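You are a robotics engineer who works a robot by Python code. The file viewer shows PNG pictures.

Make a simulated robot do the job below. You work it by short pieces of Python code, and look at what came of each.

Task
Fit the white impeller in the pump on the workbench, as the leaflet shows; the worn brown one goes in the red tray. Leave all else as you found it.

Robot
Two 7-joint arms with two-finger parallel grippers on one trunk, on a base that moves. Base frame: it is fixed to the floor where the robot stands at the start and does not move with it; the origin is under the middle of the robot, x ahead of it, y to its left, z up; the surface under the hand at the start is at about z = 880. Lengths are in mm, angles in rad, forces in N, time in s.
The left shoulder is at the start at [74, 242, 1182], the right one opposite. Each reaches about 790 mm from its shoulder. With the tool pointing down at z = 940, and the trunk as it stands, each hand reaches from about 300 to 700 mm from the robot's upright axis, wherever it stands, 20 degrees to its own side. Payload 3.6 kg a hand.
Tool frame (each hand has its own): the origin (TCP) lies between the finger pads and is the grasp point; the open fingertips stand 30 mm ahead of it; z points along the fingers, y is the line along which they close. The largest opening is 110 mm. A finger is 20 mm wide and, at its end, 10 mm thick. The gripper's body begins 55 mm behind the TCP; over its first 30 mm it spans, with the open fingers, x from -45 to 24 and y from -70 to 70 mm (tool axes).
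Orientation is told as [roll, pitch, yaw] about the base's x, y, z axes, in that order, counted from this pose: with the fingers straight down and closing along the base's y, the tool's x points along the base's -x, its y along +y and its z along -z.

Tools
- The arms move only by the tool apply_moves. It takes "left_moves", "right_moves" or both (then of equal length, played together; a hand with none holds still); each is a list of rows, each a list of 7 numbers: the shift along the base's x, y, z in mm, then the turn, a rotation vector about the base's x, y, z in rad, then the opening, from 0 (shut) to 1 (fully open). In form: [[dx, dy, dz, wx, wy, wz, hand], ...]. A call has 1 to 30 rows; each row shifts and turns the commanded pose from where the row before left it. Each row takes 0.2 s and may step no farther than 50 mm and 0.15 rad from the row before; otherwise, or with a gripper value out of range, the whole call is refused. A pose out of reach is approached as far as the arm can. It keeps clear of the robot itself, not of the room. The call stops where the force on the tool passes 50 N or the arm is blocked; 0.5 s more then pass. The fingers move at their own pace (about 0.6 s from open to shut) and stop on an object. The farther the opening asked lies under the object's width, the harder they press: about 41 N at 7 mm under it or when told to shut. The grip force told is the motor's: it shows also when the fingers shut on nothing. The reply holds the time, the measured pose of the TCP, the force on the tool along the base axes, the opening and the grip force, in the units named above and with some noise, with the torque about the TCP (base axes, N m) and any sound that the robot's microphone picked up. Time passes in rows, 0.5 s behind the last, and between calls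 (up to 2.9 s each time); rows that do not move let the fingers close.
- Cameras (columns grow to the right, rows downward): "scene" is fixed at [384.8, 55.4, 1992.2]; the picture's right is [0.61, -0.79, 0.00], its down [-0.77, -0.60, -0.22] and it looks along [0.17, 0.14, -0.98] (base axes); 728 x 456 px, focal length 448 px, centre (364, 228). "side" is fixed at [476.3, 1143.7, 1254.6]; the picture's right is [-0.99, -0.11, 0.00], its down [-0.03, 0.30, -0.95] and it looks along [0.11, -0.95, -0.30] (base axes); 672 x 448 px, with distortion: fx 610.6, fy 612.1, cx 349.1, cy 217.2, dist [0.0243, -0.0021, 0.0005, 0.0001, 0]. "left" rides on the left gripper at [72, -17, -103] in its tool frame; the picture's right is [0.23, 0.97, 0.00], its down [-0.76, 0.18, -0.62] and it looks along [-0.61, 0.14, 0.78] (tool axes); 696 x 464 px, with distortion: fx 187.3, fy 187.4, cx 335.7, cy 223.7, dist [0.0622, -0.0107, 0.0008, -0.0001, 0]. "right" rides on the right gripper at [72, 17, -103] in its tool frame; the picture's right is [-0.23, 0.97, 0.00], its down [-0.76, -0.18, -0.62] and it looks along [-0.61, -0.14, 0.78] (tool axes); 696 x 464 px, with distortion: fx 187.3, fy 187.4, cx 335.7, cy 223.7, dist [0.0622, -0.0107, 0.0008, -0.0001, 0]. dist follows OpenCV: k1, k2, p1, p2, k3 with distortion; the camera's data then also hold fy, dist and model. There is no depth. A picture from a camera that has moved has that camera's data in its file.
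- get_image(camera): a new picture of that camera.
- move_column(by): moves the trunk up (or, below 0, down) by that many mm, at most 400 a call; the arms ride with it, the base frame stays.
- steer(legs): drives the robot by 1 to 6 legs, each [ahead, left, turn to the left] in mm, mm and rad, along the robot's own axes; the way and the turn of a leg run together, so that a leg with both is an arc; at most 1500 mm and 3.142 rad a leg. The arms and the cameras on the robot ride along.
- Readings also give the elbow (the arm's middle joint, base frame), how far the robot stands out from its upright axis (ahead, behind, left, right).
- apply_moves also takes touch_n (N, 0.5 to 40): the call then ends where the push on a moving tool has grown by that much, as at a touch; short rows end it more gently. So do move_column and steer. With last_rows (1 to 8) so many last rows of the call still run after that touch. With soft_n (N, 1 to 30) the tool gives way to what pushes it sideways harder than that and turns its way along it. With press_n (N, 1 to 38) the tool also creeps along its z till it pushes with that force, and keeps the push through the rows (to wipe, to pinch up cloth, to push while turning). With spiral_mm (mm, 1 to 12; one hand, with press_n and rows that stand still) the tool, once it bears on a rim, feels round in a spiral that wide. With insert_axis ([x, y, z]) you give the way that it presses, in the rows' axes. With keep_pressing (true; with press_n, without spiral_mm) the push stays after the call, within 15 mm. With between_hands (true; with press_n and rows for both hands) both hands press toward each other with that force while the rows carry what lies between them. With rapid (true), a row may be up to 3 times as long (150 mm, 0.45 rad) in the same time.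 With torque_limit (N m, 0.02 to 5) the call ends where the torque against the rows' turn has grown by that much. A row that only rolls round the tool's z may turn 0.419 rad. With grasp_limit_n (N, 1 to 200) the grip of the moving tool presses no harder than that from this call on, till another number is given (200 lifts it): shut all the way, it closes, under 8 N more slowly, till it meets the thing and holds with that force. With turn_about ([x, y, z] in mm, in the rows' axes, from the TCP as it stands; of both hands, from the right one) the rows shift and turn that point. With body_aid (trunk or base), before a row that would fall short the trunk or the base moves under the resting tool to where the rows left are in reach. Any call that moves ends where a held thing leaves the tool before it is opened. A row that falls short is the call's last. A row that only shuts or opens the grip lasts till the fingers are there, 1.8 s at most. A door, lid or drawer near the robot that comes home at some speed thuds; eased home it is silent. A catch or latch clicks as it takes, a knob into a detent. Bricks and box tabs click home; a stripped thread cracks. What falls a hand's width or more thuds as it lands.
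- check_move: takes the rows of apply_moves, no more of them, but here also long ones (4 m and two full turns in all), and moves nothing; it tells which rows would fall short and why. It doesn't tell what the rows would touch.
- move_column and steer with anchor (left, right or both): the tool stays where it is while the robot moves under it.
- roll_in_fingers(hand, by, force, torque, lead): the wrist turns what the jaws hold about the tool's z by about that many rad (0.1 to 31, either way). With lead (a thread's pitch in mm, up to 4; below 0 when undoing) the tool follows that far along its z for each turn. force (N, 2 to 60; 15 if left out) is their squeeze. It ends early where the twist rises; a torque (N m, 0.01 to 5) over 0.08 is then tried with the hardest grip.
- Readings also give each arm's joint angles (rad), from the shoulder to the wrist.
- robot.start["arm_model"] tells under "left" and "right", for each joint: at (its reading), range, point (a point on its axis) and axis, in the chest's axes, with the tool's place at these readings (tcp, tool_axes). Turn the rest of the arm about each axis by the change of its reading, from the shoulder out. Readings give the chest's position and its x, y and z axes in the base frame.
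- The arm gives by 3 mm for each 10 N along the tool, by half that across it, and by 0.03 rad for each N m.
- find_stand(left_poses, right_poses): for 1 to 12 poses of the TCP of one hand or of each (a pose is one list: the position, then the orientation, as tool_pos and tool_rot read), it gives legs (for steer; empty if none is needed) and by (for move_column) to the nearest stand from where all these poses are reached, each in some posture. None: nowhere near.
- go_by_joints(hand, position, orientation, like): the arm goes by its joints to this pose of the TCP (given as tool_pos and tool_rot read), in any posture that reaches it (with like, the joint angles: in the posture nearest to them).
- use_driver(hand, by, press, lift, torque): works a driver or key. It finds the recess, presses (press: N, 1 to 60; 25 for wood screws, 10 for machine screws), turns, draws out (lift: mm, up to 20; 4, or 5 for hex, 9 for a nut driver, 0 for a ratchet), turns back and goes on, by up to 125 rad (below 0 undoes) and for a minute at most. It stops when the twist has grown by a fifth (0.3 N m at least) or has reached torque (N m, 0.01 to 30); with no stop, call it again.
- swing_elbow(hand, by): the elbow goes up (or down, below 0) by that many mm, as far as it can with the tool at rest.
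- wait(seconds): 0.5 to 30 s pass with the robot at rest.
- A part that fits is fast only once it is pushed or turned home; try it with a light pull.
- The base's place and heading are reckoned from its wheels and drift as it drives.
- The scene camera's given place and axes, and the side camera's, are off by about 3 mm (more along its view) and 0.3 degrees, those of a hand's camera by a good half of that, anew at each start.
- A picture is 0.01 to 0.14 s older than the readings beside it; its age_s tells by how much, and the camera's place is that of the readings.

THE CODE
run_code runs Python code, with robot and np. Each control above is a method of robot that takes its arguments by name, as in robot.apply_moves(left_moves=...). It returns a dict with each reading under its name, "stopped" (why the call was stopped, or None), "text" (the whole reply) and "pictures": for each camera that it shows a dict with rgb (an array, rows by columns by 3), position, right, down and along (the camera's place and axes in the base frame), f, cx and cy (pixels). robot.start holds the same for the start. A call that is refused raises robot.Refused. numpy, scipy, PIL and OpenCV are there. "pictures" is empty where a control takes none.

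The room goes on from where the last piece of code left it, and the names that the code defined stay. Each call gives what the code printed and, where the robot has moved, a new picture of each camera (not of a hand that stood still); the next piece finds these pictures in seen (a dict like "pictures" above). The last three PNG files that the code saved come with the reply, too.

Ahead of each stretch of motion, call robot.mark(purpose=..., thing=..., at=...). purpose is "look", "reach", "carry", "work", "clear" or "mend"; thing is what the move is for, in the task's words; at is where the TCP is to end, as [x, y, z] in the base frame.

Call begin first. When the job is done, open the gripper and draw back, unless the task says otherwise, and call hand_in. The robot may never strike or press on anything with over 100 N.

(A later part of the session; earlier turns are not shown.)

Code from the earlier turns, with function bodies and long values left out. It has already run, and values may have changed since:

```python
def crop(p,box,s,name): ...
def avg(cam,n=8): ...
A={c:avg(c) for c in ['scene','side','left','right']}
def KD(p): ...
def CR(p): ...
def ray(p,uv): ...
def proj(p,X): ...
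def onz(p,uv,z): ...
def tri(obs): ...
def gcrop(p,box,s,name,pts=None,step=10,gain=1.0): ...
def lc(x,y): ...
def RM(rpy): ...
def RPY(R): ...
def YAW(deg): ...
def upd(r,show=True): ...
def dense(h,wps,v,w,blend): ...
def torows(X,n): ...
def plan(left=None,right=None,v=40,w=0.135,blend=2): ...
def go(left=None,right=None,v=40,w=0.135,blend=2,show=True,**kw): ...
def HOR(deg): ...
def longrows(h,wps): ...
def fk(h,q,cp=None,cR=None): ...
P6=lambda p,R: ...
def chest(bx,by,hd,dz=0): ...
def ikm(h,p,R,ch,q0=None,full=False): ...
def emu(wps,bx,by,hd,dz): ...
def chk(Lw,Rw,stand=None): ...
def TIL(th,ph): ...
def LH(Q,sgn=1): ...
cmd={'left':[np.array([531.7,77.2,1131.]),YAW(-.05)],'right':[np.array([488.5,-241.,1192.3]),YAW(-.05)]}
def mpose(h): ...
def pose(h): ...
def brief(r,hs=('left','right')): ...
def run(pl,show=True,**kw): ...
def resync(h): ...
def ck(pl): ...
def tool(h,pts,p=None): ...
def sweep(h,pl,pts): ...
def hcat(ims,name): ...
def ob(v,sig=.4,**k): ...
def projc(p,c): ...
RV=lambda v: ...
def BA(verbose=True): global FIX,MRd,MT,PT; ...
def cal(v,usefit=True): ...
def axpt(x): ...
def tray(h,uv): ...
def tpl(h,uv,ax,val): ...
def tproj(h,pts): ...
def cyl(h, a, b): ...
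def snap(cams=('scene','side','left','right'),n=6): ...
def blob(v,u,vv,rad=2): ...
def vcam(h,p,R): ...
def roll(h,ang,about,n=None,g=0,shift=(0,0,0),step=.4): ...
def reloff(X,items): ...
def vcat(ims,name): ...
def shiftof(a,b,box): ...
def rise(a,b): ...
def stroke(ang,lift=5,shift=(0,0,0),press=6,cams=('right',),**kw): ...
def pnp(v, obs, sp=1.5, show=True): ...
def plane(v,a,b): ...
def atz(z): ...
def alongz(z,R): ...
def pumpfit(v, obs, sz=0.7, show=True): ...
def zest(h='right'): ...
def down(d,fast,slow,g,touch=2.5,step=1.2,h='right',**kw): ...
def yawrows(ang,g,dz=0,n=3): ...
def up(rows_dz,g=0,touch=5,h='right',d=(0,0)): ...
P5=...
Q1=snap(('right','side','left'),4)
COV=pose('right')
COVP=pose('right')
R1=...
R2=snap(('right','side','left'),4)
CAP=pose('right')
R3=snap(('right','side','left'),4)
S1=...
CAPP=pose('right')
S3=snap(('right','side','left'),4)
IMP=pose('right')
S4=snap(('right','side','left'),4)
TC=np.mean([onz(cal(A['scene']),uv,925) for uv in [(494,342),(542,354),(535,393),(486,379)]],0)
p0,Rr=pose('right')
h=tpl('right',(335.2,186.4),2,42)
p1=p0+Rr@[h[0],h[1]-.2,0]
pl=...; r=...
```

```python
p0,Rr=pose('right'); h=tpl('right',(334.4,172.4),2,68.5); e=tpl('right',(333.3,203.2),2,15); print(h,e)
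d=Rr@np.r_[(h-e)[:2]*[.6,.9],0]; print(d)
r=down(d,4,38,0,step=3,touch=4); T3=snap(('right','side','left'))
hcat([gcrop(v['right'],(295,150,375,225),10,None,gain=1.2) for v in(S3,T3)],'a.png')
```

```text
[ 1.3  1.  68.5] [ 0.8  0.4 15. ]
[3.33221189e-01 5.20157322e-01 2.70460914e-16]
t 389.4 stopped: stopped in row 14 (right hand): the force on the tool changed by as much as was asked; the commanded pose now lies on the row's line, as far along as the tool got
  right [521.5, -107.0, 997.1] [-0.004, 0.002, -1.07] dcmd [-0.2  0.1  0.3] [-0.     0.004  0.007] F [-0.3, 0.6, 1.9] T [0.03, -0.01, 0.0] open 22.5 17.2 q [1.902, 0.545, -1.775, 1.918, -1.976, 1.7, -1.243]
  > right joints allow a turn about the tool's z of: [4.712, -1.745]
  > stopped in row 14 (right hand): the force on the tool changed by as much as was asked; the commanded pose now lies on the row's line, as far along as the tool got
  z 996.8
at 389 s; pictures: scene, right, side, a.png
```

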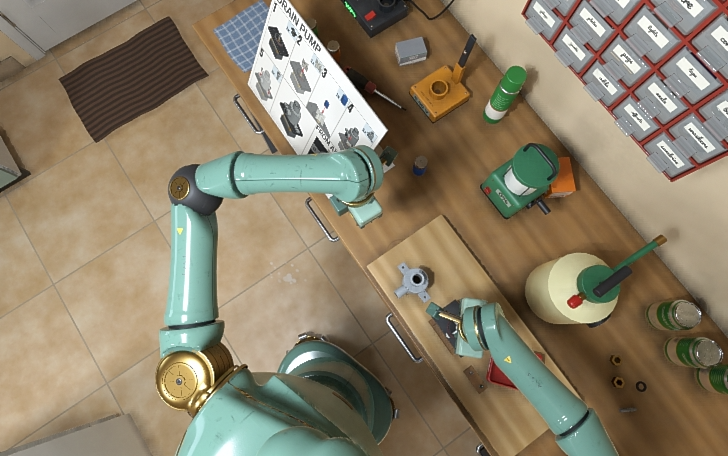

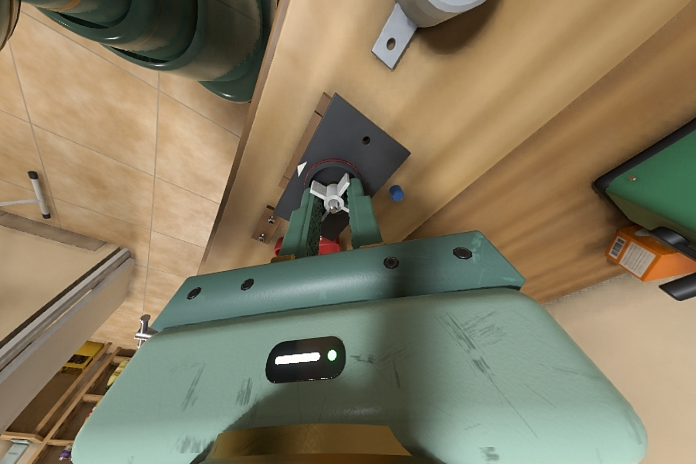

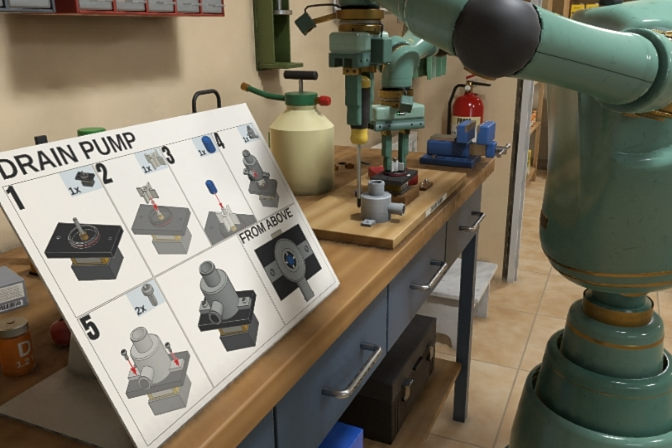

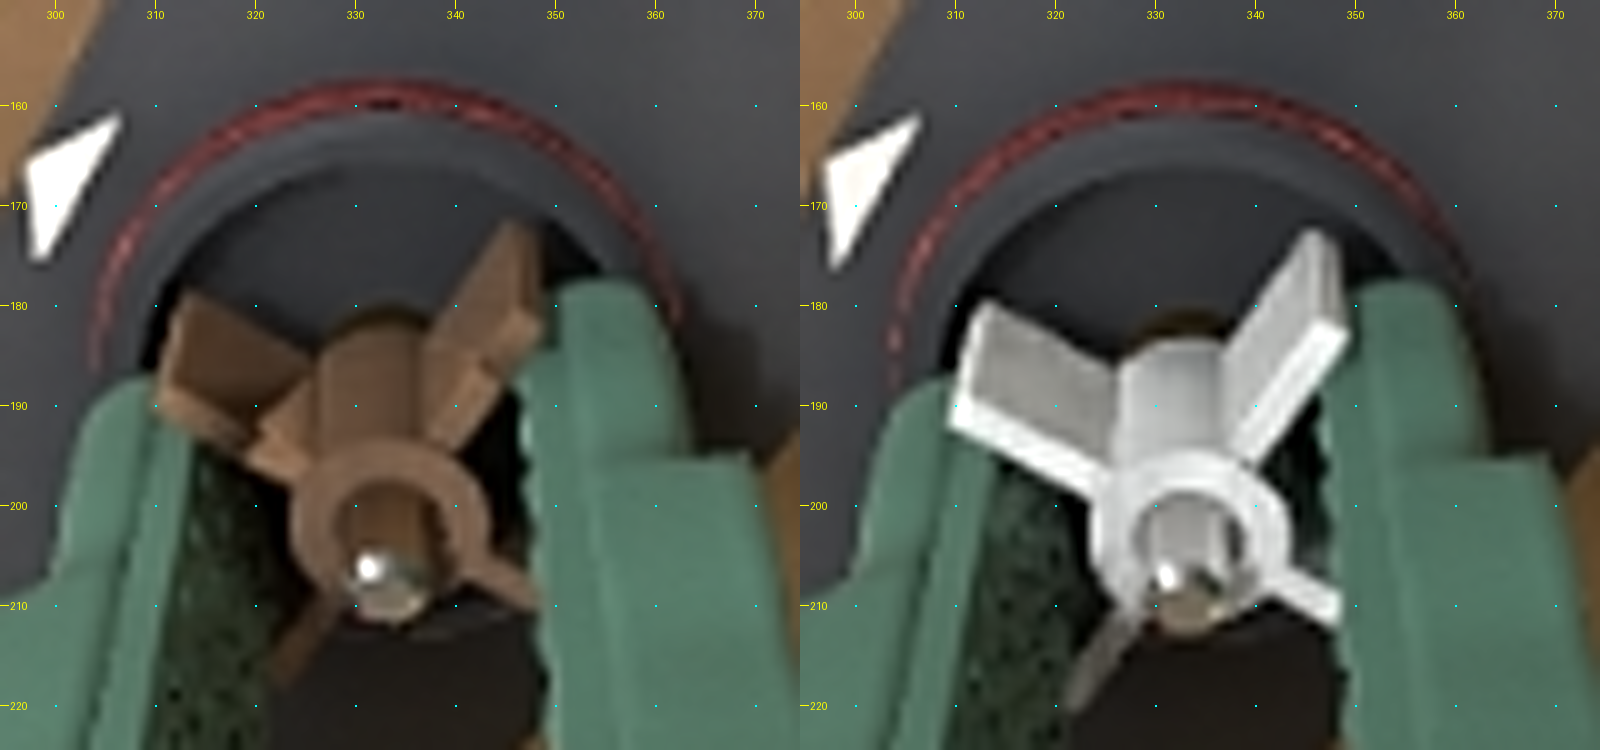

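```python
p0=pose('right')[0]
robot.mark(purpose='clear',thing='white impeller',at=list(map(float,p0+[0,0,38])))
r=run({'right_moves':[[0,0,0,0,0,0,.3],[0,0,0,0,0,0,.32]]},show=False)
q=CAPP[0]
pl=plan(right=[([*p0[:2],1040],None,.32),([q[0]-6,q[1],1028],CAPP[1],.22),([*q[:2],990],None,.22),([*q[:2],953],None,.22)],v=28,w=.14,blend=2)
print(sweep('right',pl,[[0,26,30],[0,-26,30]]))
if ck(pl):
    robot.mark(purpose='reach',thing='blue cap',at=list(map(float,q)))
    r=run(pl,show=False); brief(r,['right']); U1=snap()
    gcrop(cal(U1['right']),(300,160,370,220),12,'a.png',gain=1.3,pts=[[q[0],q[1],z] for z in(899,915)],step=5)
    hcat([gcrop(v['side'],(378,145,412,182),18,None,gain=1.2) for v in(S1,U1)],'b.png')
```

```text
[[ 545  -95  974  499 -119  974]
 [ 545  -95  994  500 -120  994]
 [ 550  -94 1007  507 -122 1007]
 [ 560  -94 1007  520 -127 1007]
 [ 570  -93 1005  535 -132 1005]
 [ 580  -93 1003  551 -136 1003]
 [ 590  -94 1001  567 -140 1001]
 [ 598  -95  995  581 -144  995]
 [ 604  -95  978  590 -145  978]
 [ 607  -95  951  592 -145  951]
 [ 607  -95  930  593 -145  930]
 [ 607  -95  923  593 -145  923]]
12 every row is in reach
t 393.3 stopped: None
  right [601.1, -120.2, 952.7] [-0.001, 0.006, -0.282] dcmd [ 1.1 -0.2 -0.3] [0.001 0.006 0.001] F [-0.2, -0.1, -0.4] T [0.02, -0.03, 0.04] open 24.6 0.0 q [1.855, 0.45, -1.888, 1.564, -1.901, 1.569, -2.248]
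  > right joints allow a turn about the tool's z of: [5.76, -0.698]
at 393 s; pictures: scene, right, side, a.png, b.png
```

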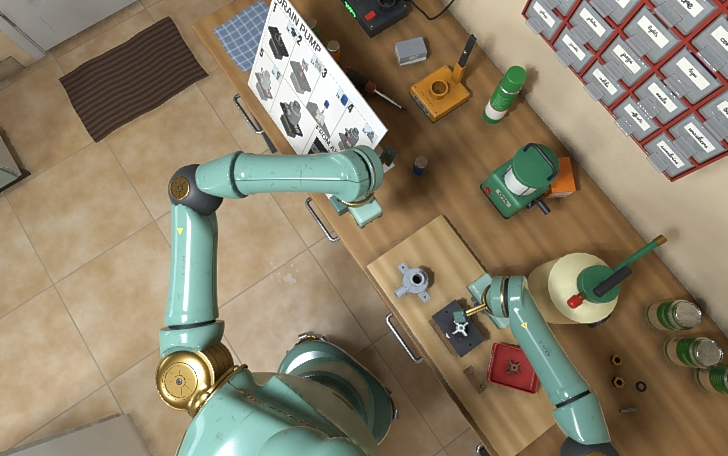

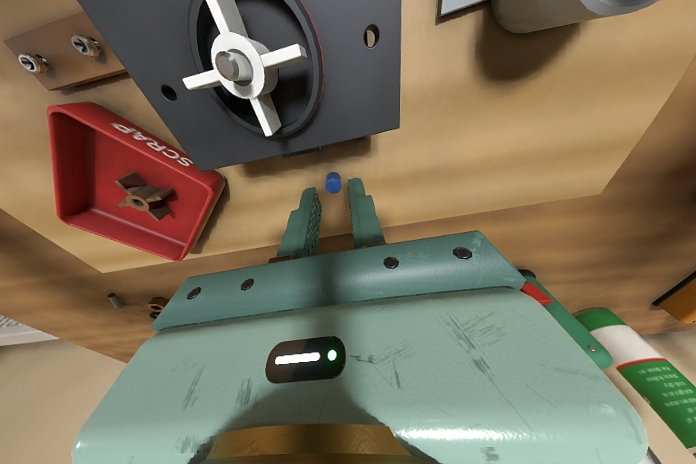

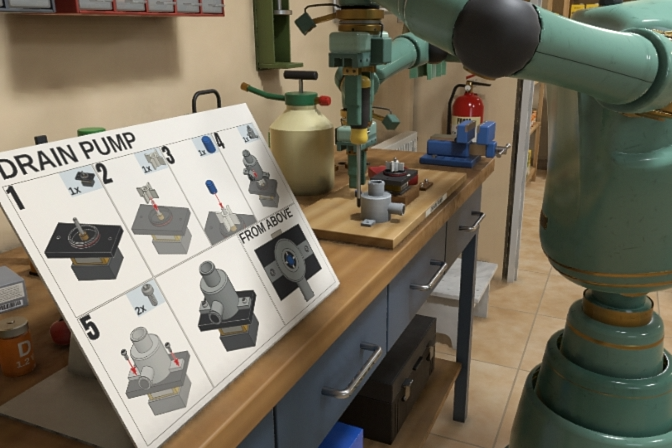

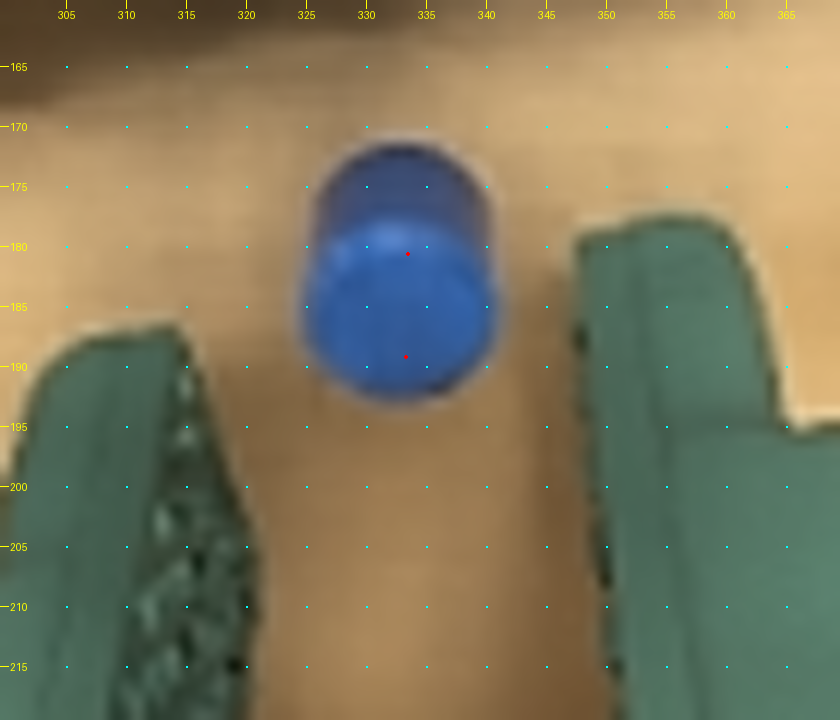

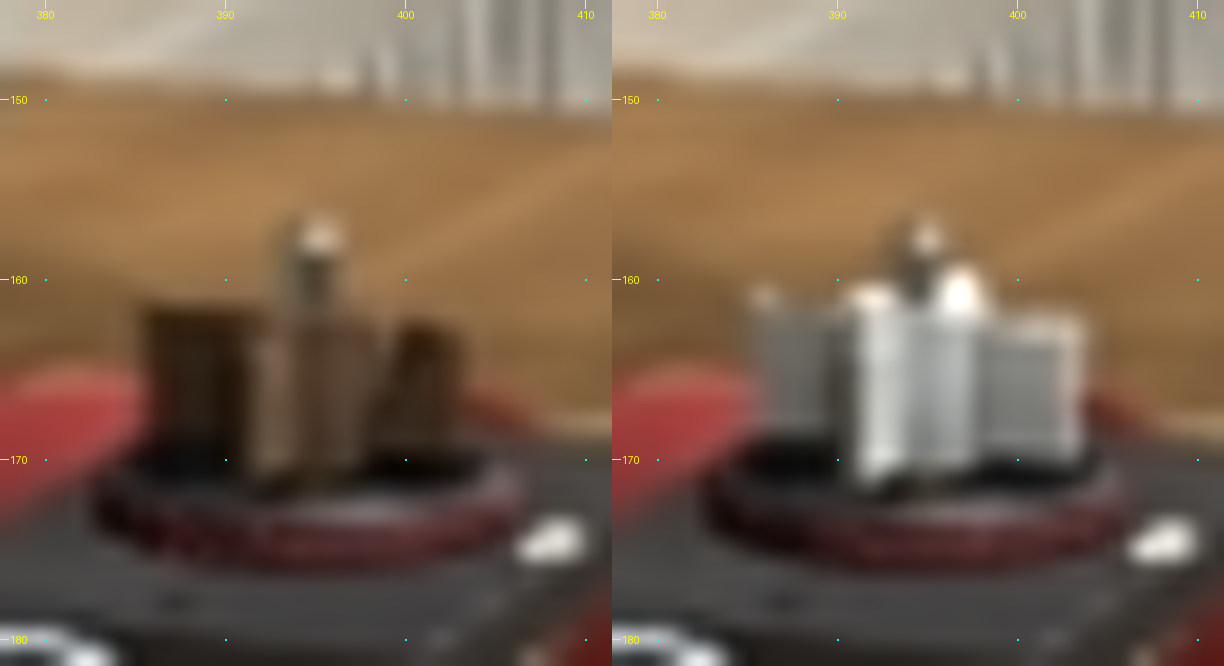

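```python
p0,Rr=pose('right'); h=tpl('right',(332.7,185.7),2,37.5); e=tpl('right',(333,200.7),2,17); print(h,e); p1=p0+Rr@[h[0]-e[0],h[1],0]
pl=plan(right=[([*p1[:2],943],None,.2),([*p1[:2],932.6],None,.19)],v=9,blend=2); pl['right_moves']+=[[0]*7]*2
r=run(pl,show=False,grasp_limit_n=200); brief(r,['right'])
if 11<r['right_opening']<15:
    q=CAP[0].copy()+[.3,.6,0]
    robot.mark(purpose='carry',thing='blue cap',at=list(map(float,q)))
    pl=plan(right=[([*p1[:2],1005],None,0),([590,-118,1040],None,0),([*q[:2],1044],None,0),([*q[:2],1029],None,0)],v=25,blend=2)
    print(sweep('right',pl,[[0,0,33]]))
    if ck(pl):
        r=run(pl,show=False); brief(r,['right']); U2=snap()
        hcat([gcrop(v['right'],(280,130,390,215),8,None,gain=1.3,step=5) for v in(R3,U2)],'a.png')
        hcat([gcrop(v['side'],(380,140,410,180),16,None,gain=1.5) for v in(R3,U2)],'b.png')
```

```text
[ 3.5  0.3 37.5] [ 1.8  0.4 17. ]
t 395.4 stopped: None
  right [598.2, -119.6, 934.4] [-0.006, 0.002, -0.283] dcmd [-0.3 -0.4  1.8] [-0.005  0.004 -0.   ] F [0.6, -0.1, 0.7] T [0.03, 0.02, 0.01] open 12.8 40.7 q [1.819, 0.443, -1.901, 1.567, -1.927, 1.536, -2.217]
  > left_mean force: [0.1, -0.21, -0.96]
  > right_mean force: [0.19, 0.41, -0.1]
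  > right joints allow a turn about the tool's z of: [5.585, -0.698]
[[ 598 -119  906]
 [ 598 -119  924]
 [ 598 -119  948]
 [ 597 -119  972]
 [ 591 -118  994]
 [ 577 -116 1006]
 [ 554 -112 1009]
 [ 533 -109 1008]
 [ 523 -108 1001]
 [ 522 -107  996]]
10 every row is in reach
t 397.8 stopped: None
  right [521.3, -107.7, 1030.6] [-0.001, 0.003, -0.28] dcmd [-0.4 -0.2  1.6] [-0.     0.003  0.003] F [-0.3, 0.1, -0.4] T [-0.04, -0.03, 0.03] open 12.8 41.0 q [2.025, 0.536, -1.817, 1.908, -1.857, 1.686, -2.053]
  > right joints allow a turn about the tool's z of: [5.585, -0.873]
at 398 s; pictures: scene, right, side, a.png, b.png
```

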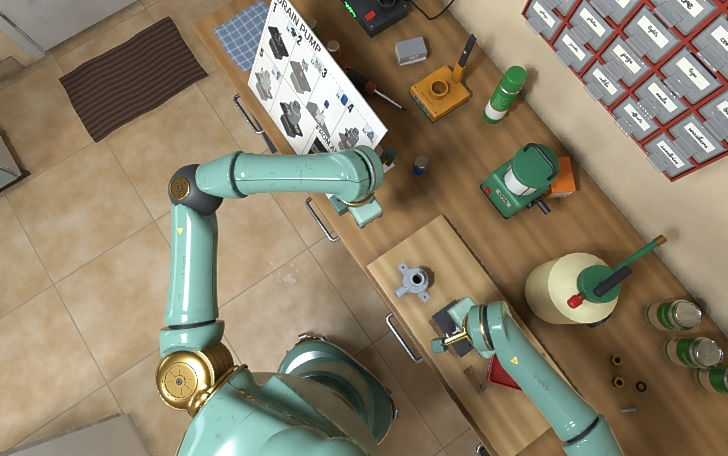

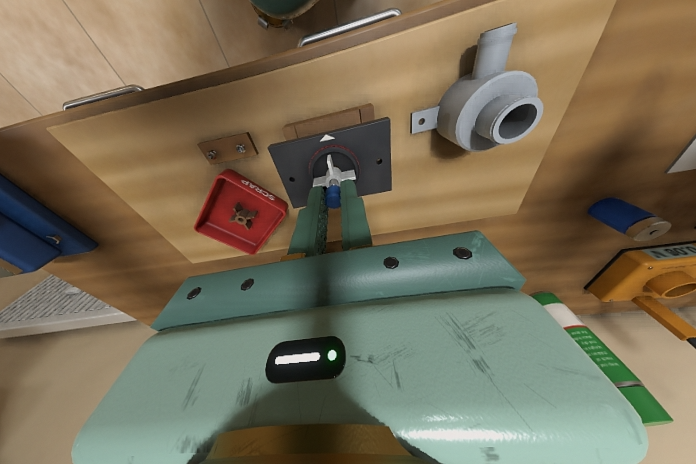

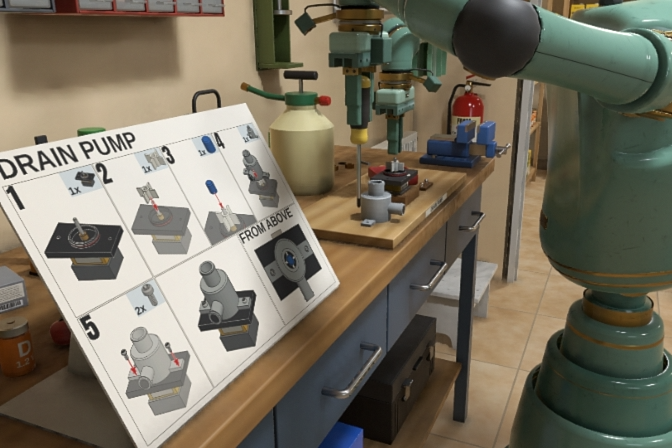

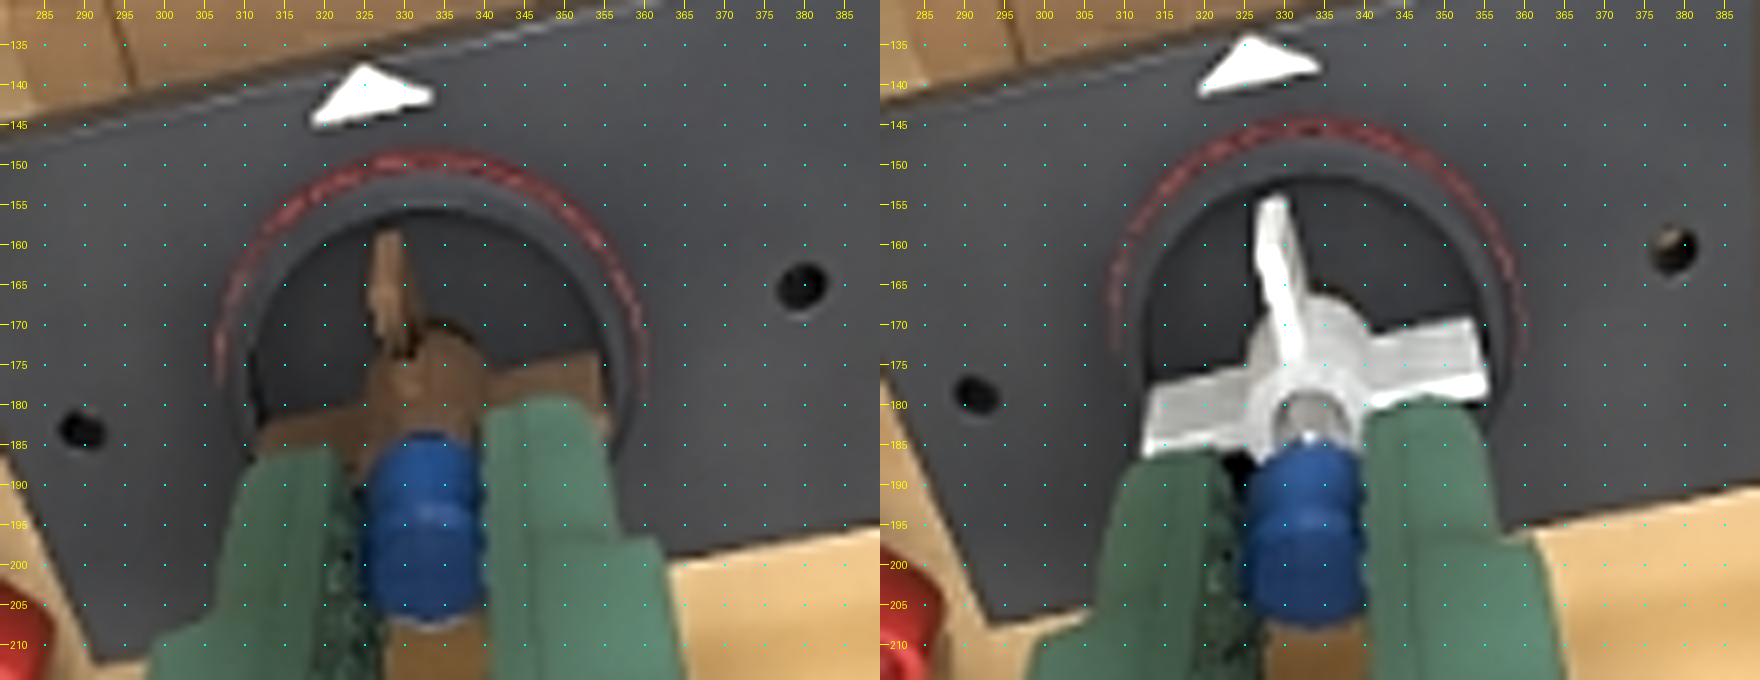

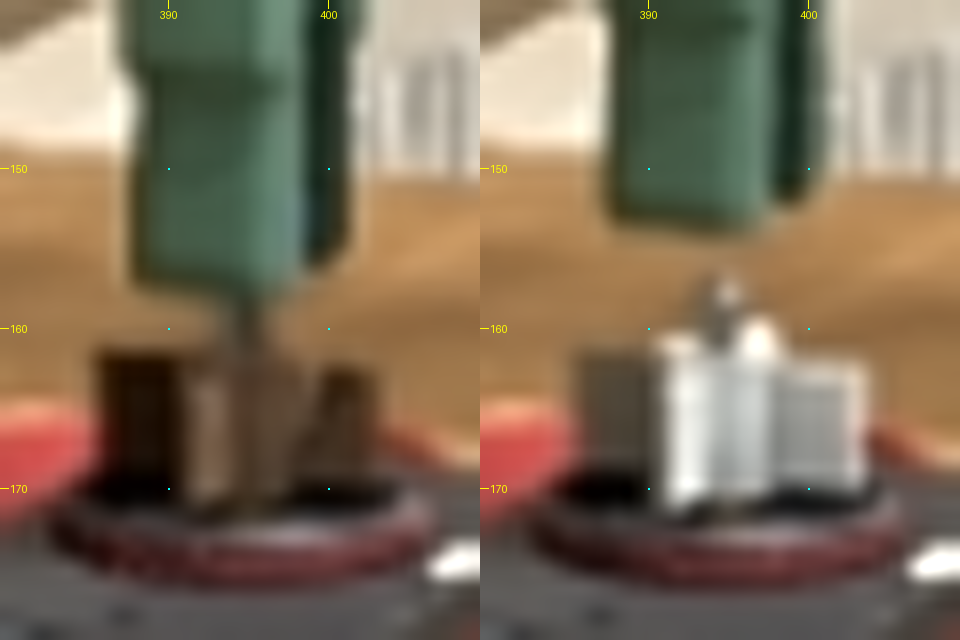

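```python
def mid(a,b,z): 
    p,q=tpl2(a,z),tpl2(b,z); return ((p+q)/2).round(2),np.linalg.norm(p-q).round(2)
def tpl2(uv,z,h='right'):
    o,d=tray(h,uv); return o+d*(z-o[2])/d[2]
m0=mid((379.7,165.2),(289.7,183.2),67.3); m1=mid((378.7,160.6),(291.3,178.8),75.3); print(m0,m1)
d=pose('right')[1]@np.r_[(m1[0]-m0[0])[:2]+[.2,0],0]; print(d)
r=down(d,2,15,0,step=1.5,touch=5); U3=snap(('right','side'),4)
hcat([gcrop(v['right'],(280,140,390,215),8,None,gain=1.3,step=5) for v in(R2,U3)],'a.png')
```

```text
(array([-0.15, -0.45, 67.3 ]), np.float64(87.87)) (array([8.50e-01, 6.00e-02, 7.53e+01]), np.float64(87.99))
[-1.01006696e+00  8.24539107e-01 -3.89851364e-16]
t 400.6 stopped: stopped in row 11 (right hand): the force on the tool changed by as much as was asked; the commanded pose now lies on the row's line, as far along as the tool got
  right [520.6, -108.0, 1016.1] [-0.001, 0.002, -0.28] dcmd [-0.  -1.3  0.4] [-0.     0.002  0.003] F [2.0, -1.1, 1.8] T [-0.01, -0.04, -0.02] open 12.8 40.5 q [1.997, 0.534, -1.827, 1.918, -1.88, 1.66, -2.025]
  > right joints allow a turn about the tool's z of: [5.585, -0.873]
  > stopped in row 11 (right hand): the force on the tool changed by as much as was asked; the commanded pose now lies on the row's line, as far along as the tool got
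  z 1015.7
at 401 s; pictures: scene, right, side, a.png
```

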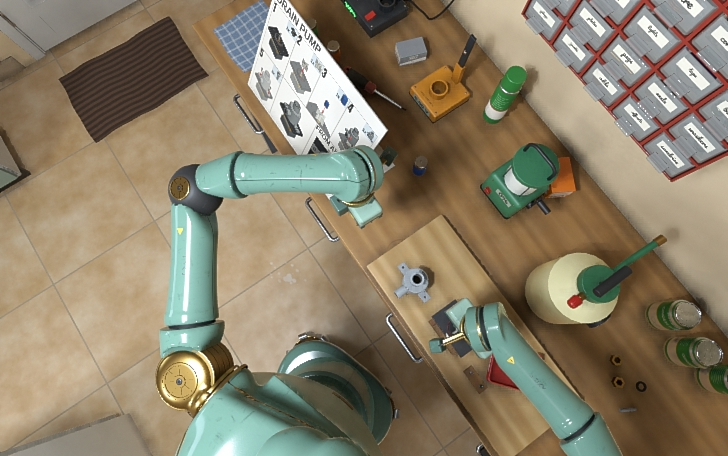

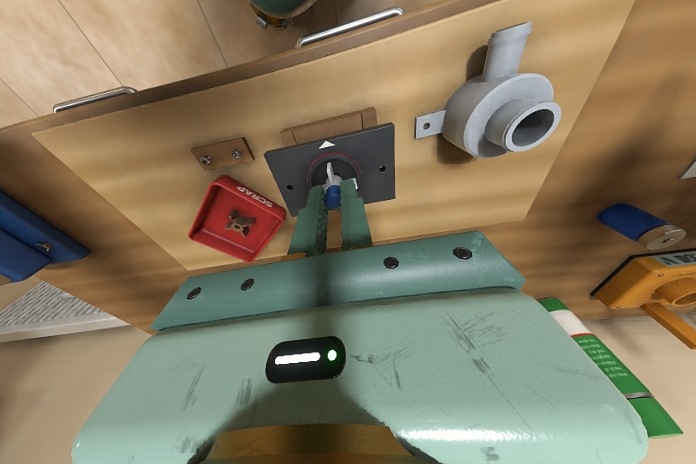

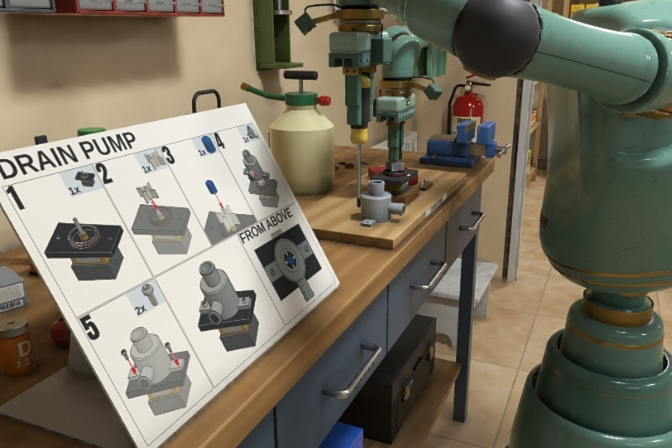

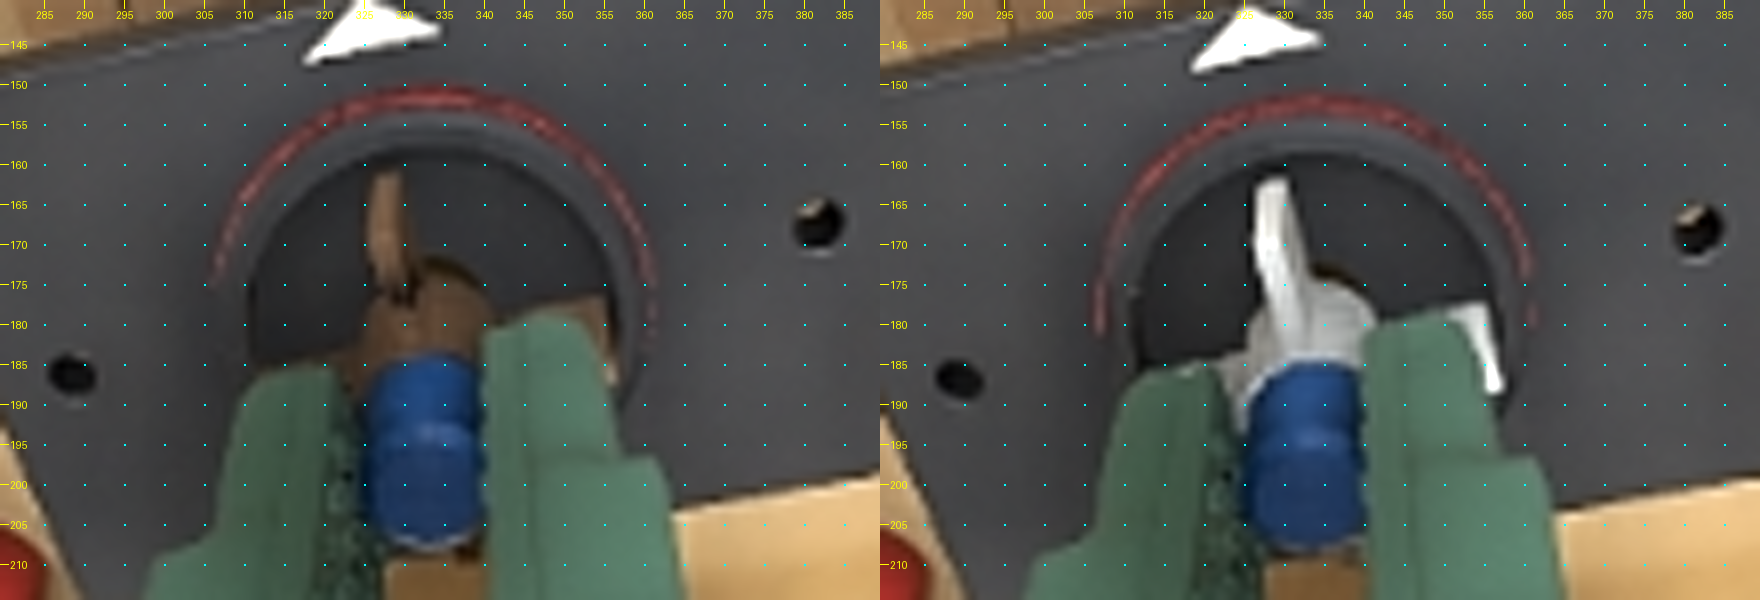

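```python
robot.mark(purpose='work',thing='blue cap',at=[521,-106.8,1014])
r=run({'right_moves':[[.4,-.2,0,0,0,0,0]]+[[0]*7]*6},press_n=22,show=False); brief(r,['right'])
S1=snap(('right','side'),6); print(zest('right'))
hcat([gcrop(R1['side'],(375,140,425,190),10,None),gcrop(S1['side'],(375,140,425,190),10,None)],'a.png')
hcat([gcrop(R2['right'],(270,130,400,260),5,None),gcrop(S1['right'],(270,130,400,260),5,None)],'b.png')
```

```text
t 402.1 stopped: None
  right [520.4, -107.8, 1014.1] [0.002, -0.002, -0.283] dcmd [-0.6 -0.9 -1.6] [ 0.001 -0.002 -0.   ] F [1.4, -4.0, 21.8] T [-0.12, -0.01, 0.02] open 12.8 40.9 q [1.995, 0.534, -1.829, 1.918, -1.885, 1.656, -2.021]
  > left_mean force: [0.13, -0.33, -0.96]
  > right_mean force: [2.15, -3.26, 20.21]
  > right joints allow a turn about the tool's z of: [5.585, -1.047]
  > heard: snap
1014.5944739716583
at 402 s; pictures: scene, side, a.png, b.png
```

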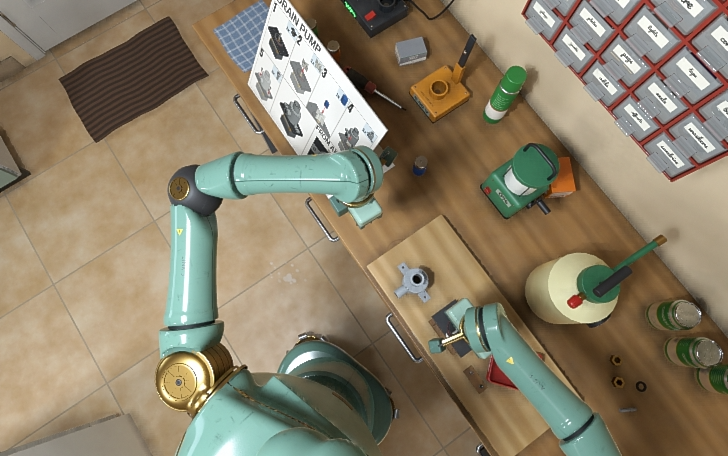

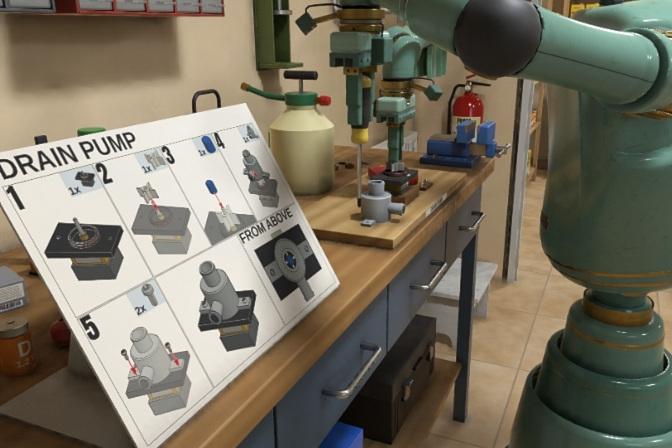

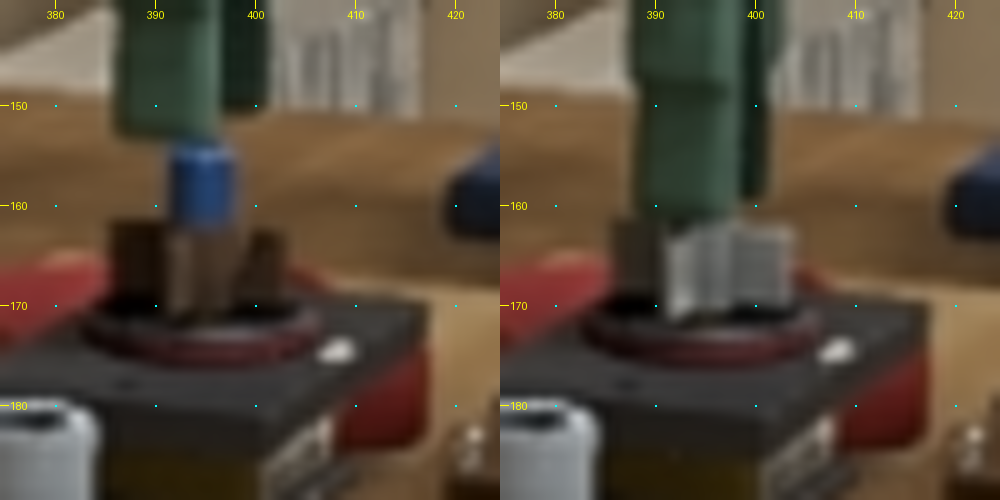

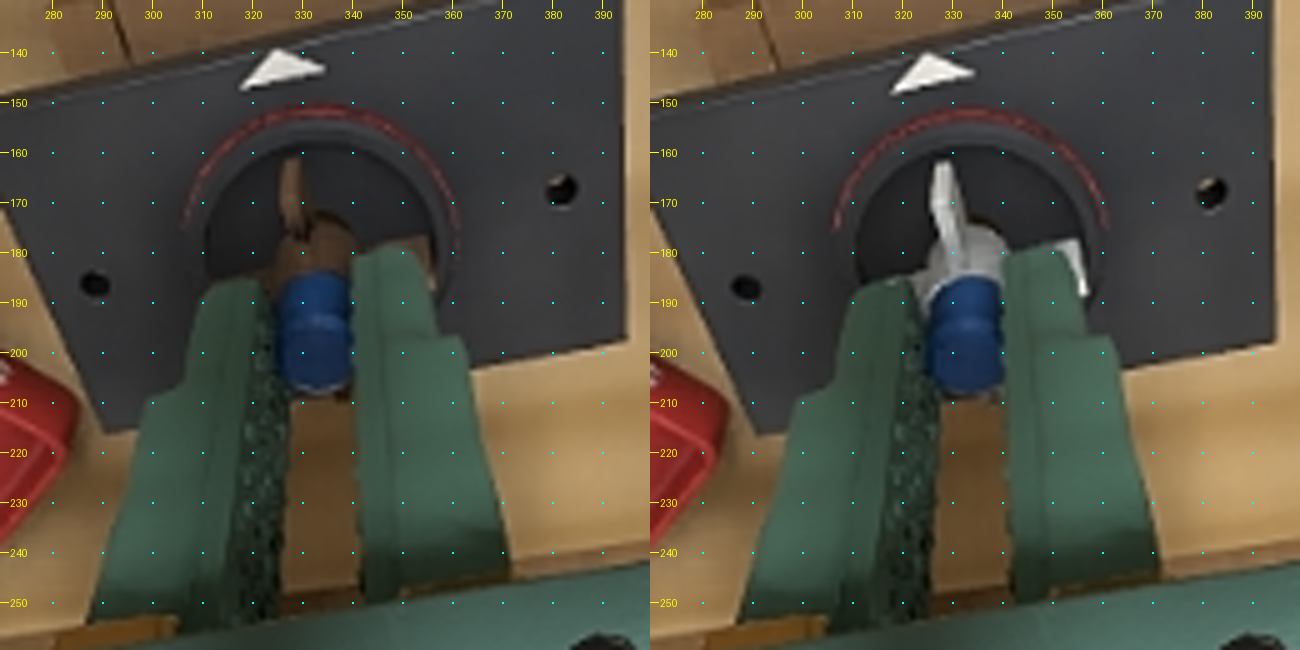

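```python
robot.mark(purpose='work',thing='blue cap',at=[521,-106.8,1016])
g=robot.get_image(camera='right'); print({k:v for k,v in g.items() if k!='pictures'})
cmd['right'][0][2]=1014.6
r=up([.4,.4,.4,.4,0,0],0,touch=3.5)
S2=snap(('right',),6)
hcat([gcrop(S1['right'],(270,130,400,260),5,None),gcrop(S2['right'],(270,130,400,260),5,None)],'b.png')
```

```text
{'stopped': None, 'text': 'taken', 'taken': ''}
t 403.0 stopped: stopped in row 2 (right hand): the force on the tool changed by as much as was asked; the commanded pose now lies on the row's line, as far along as the tool got
  right [520.1, -108.0, 1014.2] [0.001, -0.002, -0.283] dcmd [-0.9 -1.1 -0.5] [ 0.    -0.002 -0.   ] F [-0.3, 0.8, 1.4] T [0.01, 0.02, -0.04] open 12.8 41.2 q [1.997, 0.538, -1.829, 1.923, -1.885, 1.655, -2.019]
  > right joints allow a turn about the tool's z of: [5.585, -0.873]
  > stopped in row 2 (right hand): the force on the tool changed by as much as was asked; the commanded pose now lies on the row's line, as far along as the tool got
  z 1014.7
at 403 s; pictures: scene, side, b.png
```

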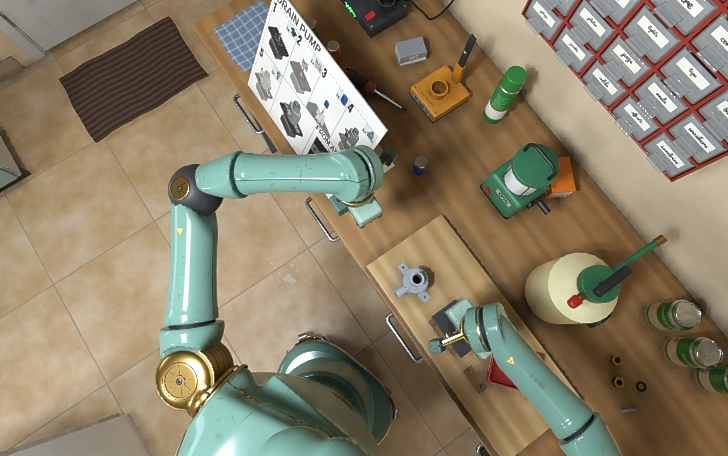

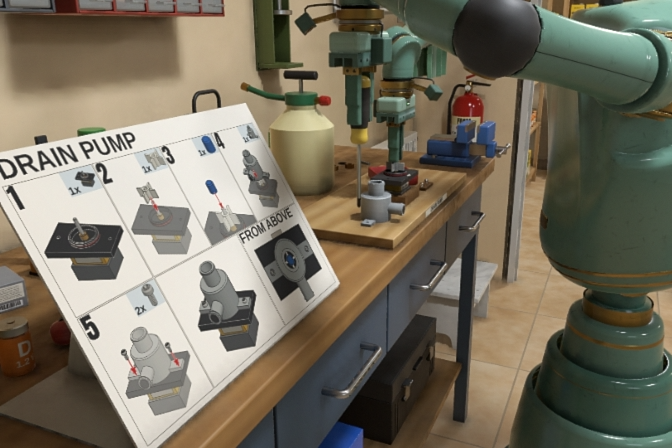

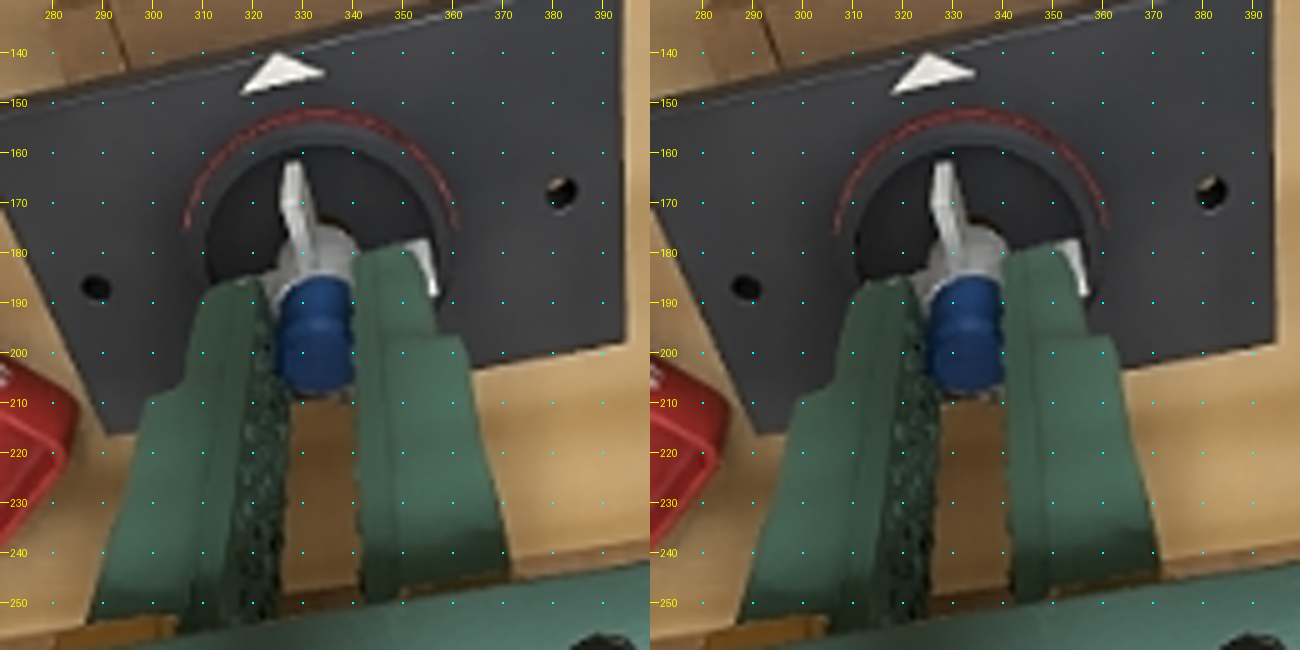

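```python
r=up([.5,.5,.4,0,0],0,touch=6)
S2=snap(('right',),6)
hcat([gcrop(S1['right'],(270,130,400,260),5,None),gcrop(S2['right'],(270,130,400,260),5,None)],'b.png')
print(COVP,COV)
```

```text
t 404.2 stopped: None
  right [520.0, -108.3, 1014.2] [0.003, -0.001, -0.285] dcmd [-1.  -1.4 -1.9] [ 0.003 -0.002 -0.002] F [-0.1, 2.3, -2.0] T [0.05, -0.01, -0.02] open 12.8 41.0 q [1.997, 0.538, -1.829, 1.925, -1.885, 1.655, -2.019]
  > left_mean force: [0.3, -0.04, -0.52]
  > right_mean force: [0.66, 1.7, -1.83]
  > right joints allow a turn about the tool's z of: [5.585, -0.873]
  z 1016.1
(array([552.        ,  32.        , 953.27600897]), array([[-9.60293686e-01,  2.78991106e-01,  2.18909092e-16],
       [ 2.78991106e-01,  9.60293686e-01, -4.97351416e-16],
       [-3.19732657e-16,  4.39375295e-16, -1.00000000e+00]])) (array([ 522.79279766, -106.84328721, 1008.        ]), array([[-9.60293686e-01,  2.78991106e-01,  2.18909092e-16],
       [ 2.78991106e-01,  9.60293686e-01, -4.97351416e-16],
       [-3.19732657e-16,  4.39375295e-16, -1.00000000e+00]]))
at 404 s; pictures: scene, side, b.png
```

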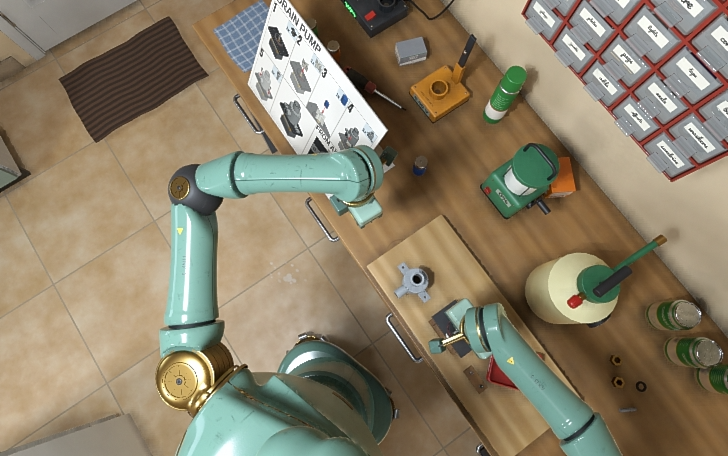

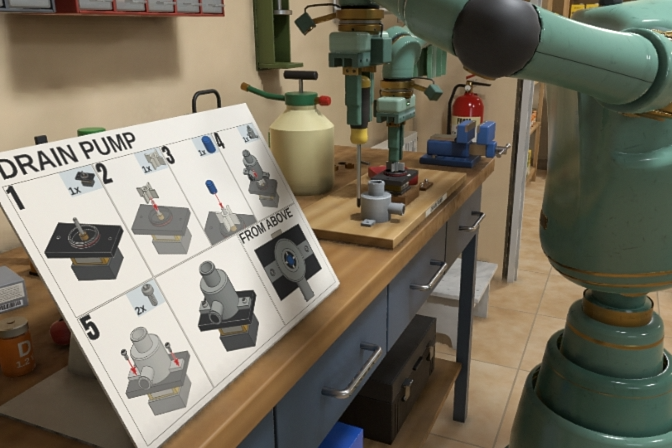

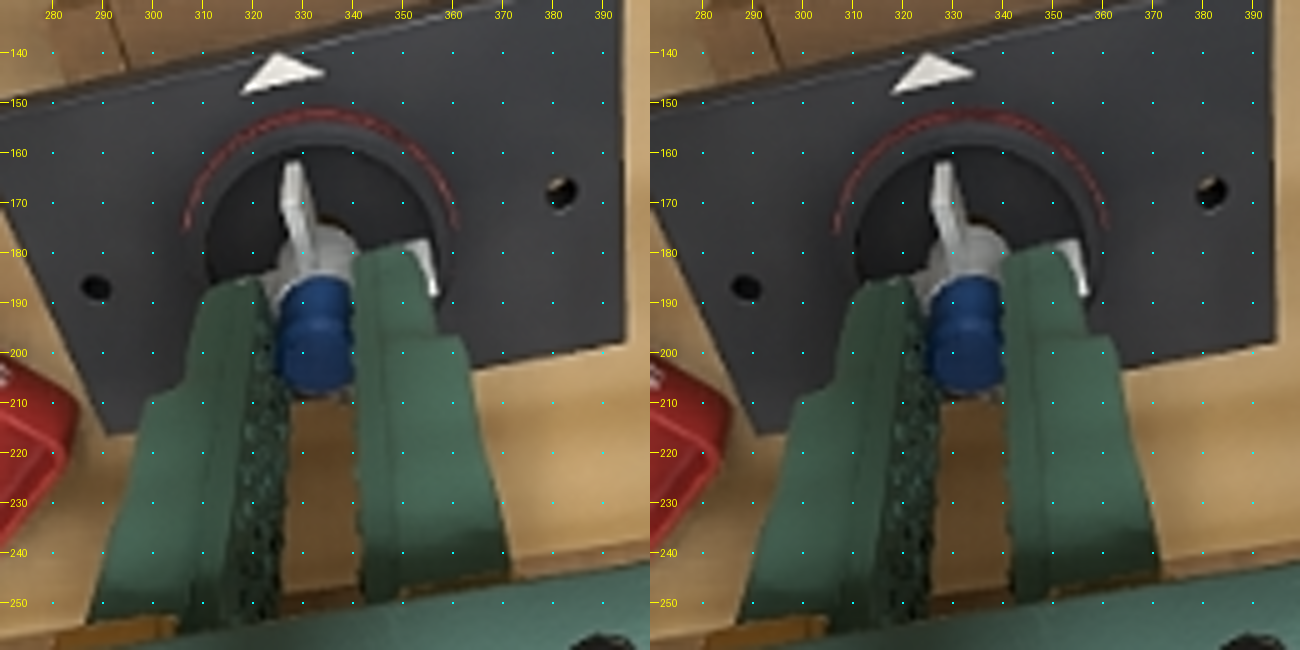

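```python
p,R=pose('right')
robot.mark(purpose='clear',thing='blue cap',at=[521,-107,1040])
run({'right_moves':[[0,0,-.6,0,0,0,.22],[0,0,0,0,0,0,.22]]},show=False)
robot.mark(purpose='reach',thing='pump cover',at=[552,32,953])
pl=plan(right=[(p+[0,0,26],None,.35),([535,-45,1044],None,.66),([552,32,1030],None,.68),([552,32,985],None,.68)],v=32)
r=run(pl,show=False); brief(r,['right'])
S3=snap(('right','side','left'),6)
hcat([gcrop(R1['side'],(375,140,425,190),10,None),gcrop(S3['side'],(375,140,425,190),10,None)],'a.png')
hcat([gcrop(P5['right'],(250,110,420,290),4,None),gcrop(S3['right'],(250,110,420,290),4,None)],'b.png')
print(P5['right']['tcp']['right'][0],Q1['right']['tcp']['right'][0])
gcrop(S3['left'],(485,80,640,200),6,'c.png')
```

```text
t 407.3 stopped: None
  right [550.0, 33.1, 985.4] [-0.002, 0.005, -0.284] dcmd [-2.   1.1  0.4] [-0.001  0.005 -0.001] F [0.6, 0.4, -0.1] T [-0.01, -0.01, 0.01] open 74.0 0.0 q [1.89, 0.077, -1.815, 1.471, -1.859, 1.628, -1.993]
  > right joints allow a turn about the tool's z of: [5.411, -1.047]
[ 521.2 -107.1 1040. ] [ 522.79279766 -106.84328721 1008.        ]
at 407 s; pictures: scene, right, side, a.png, b.png, c.png
```

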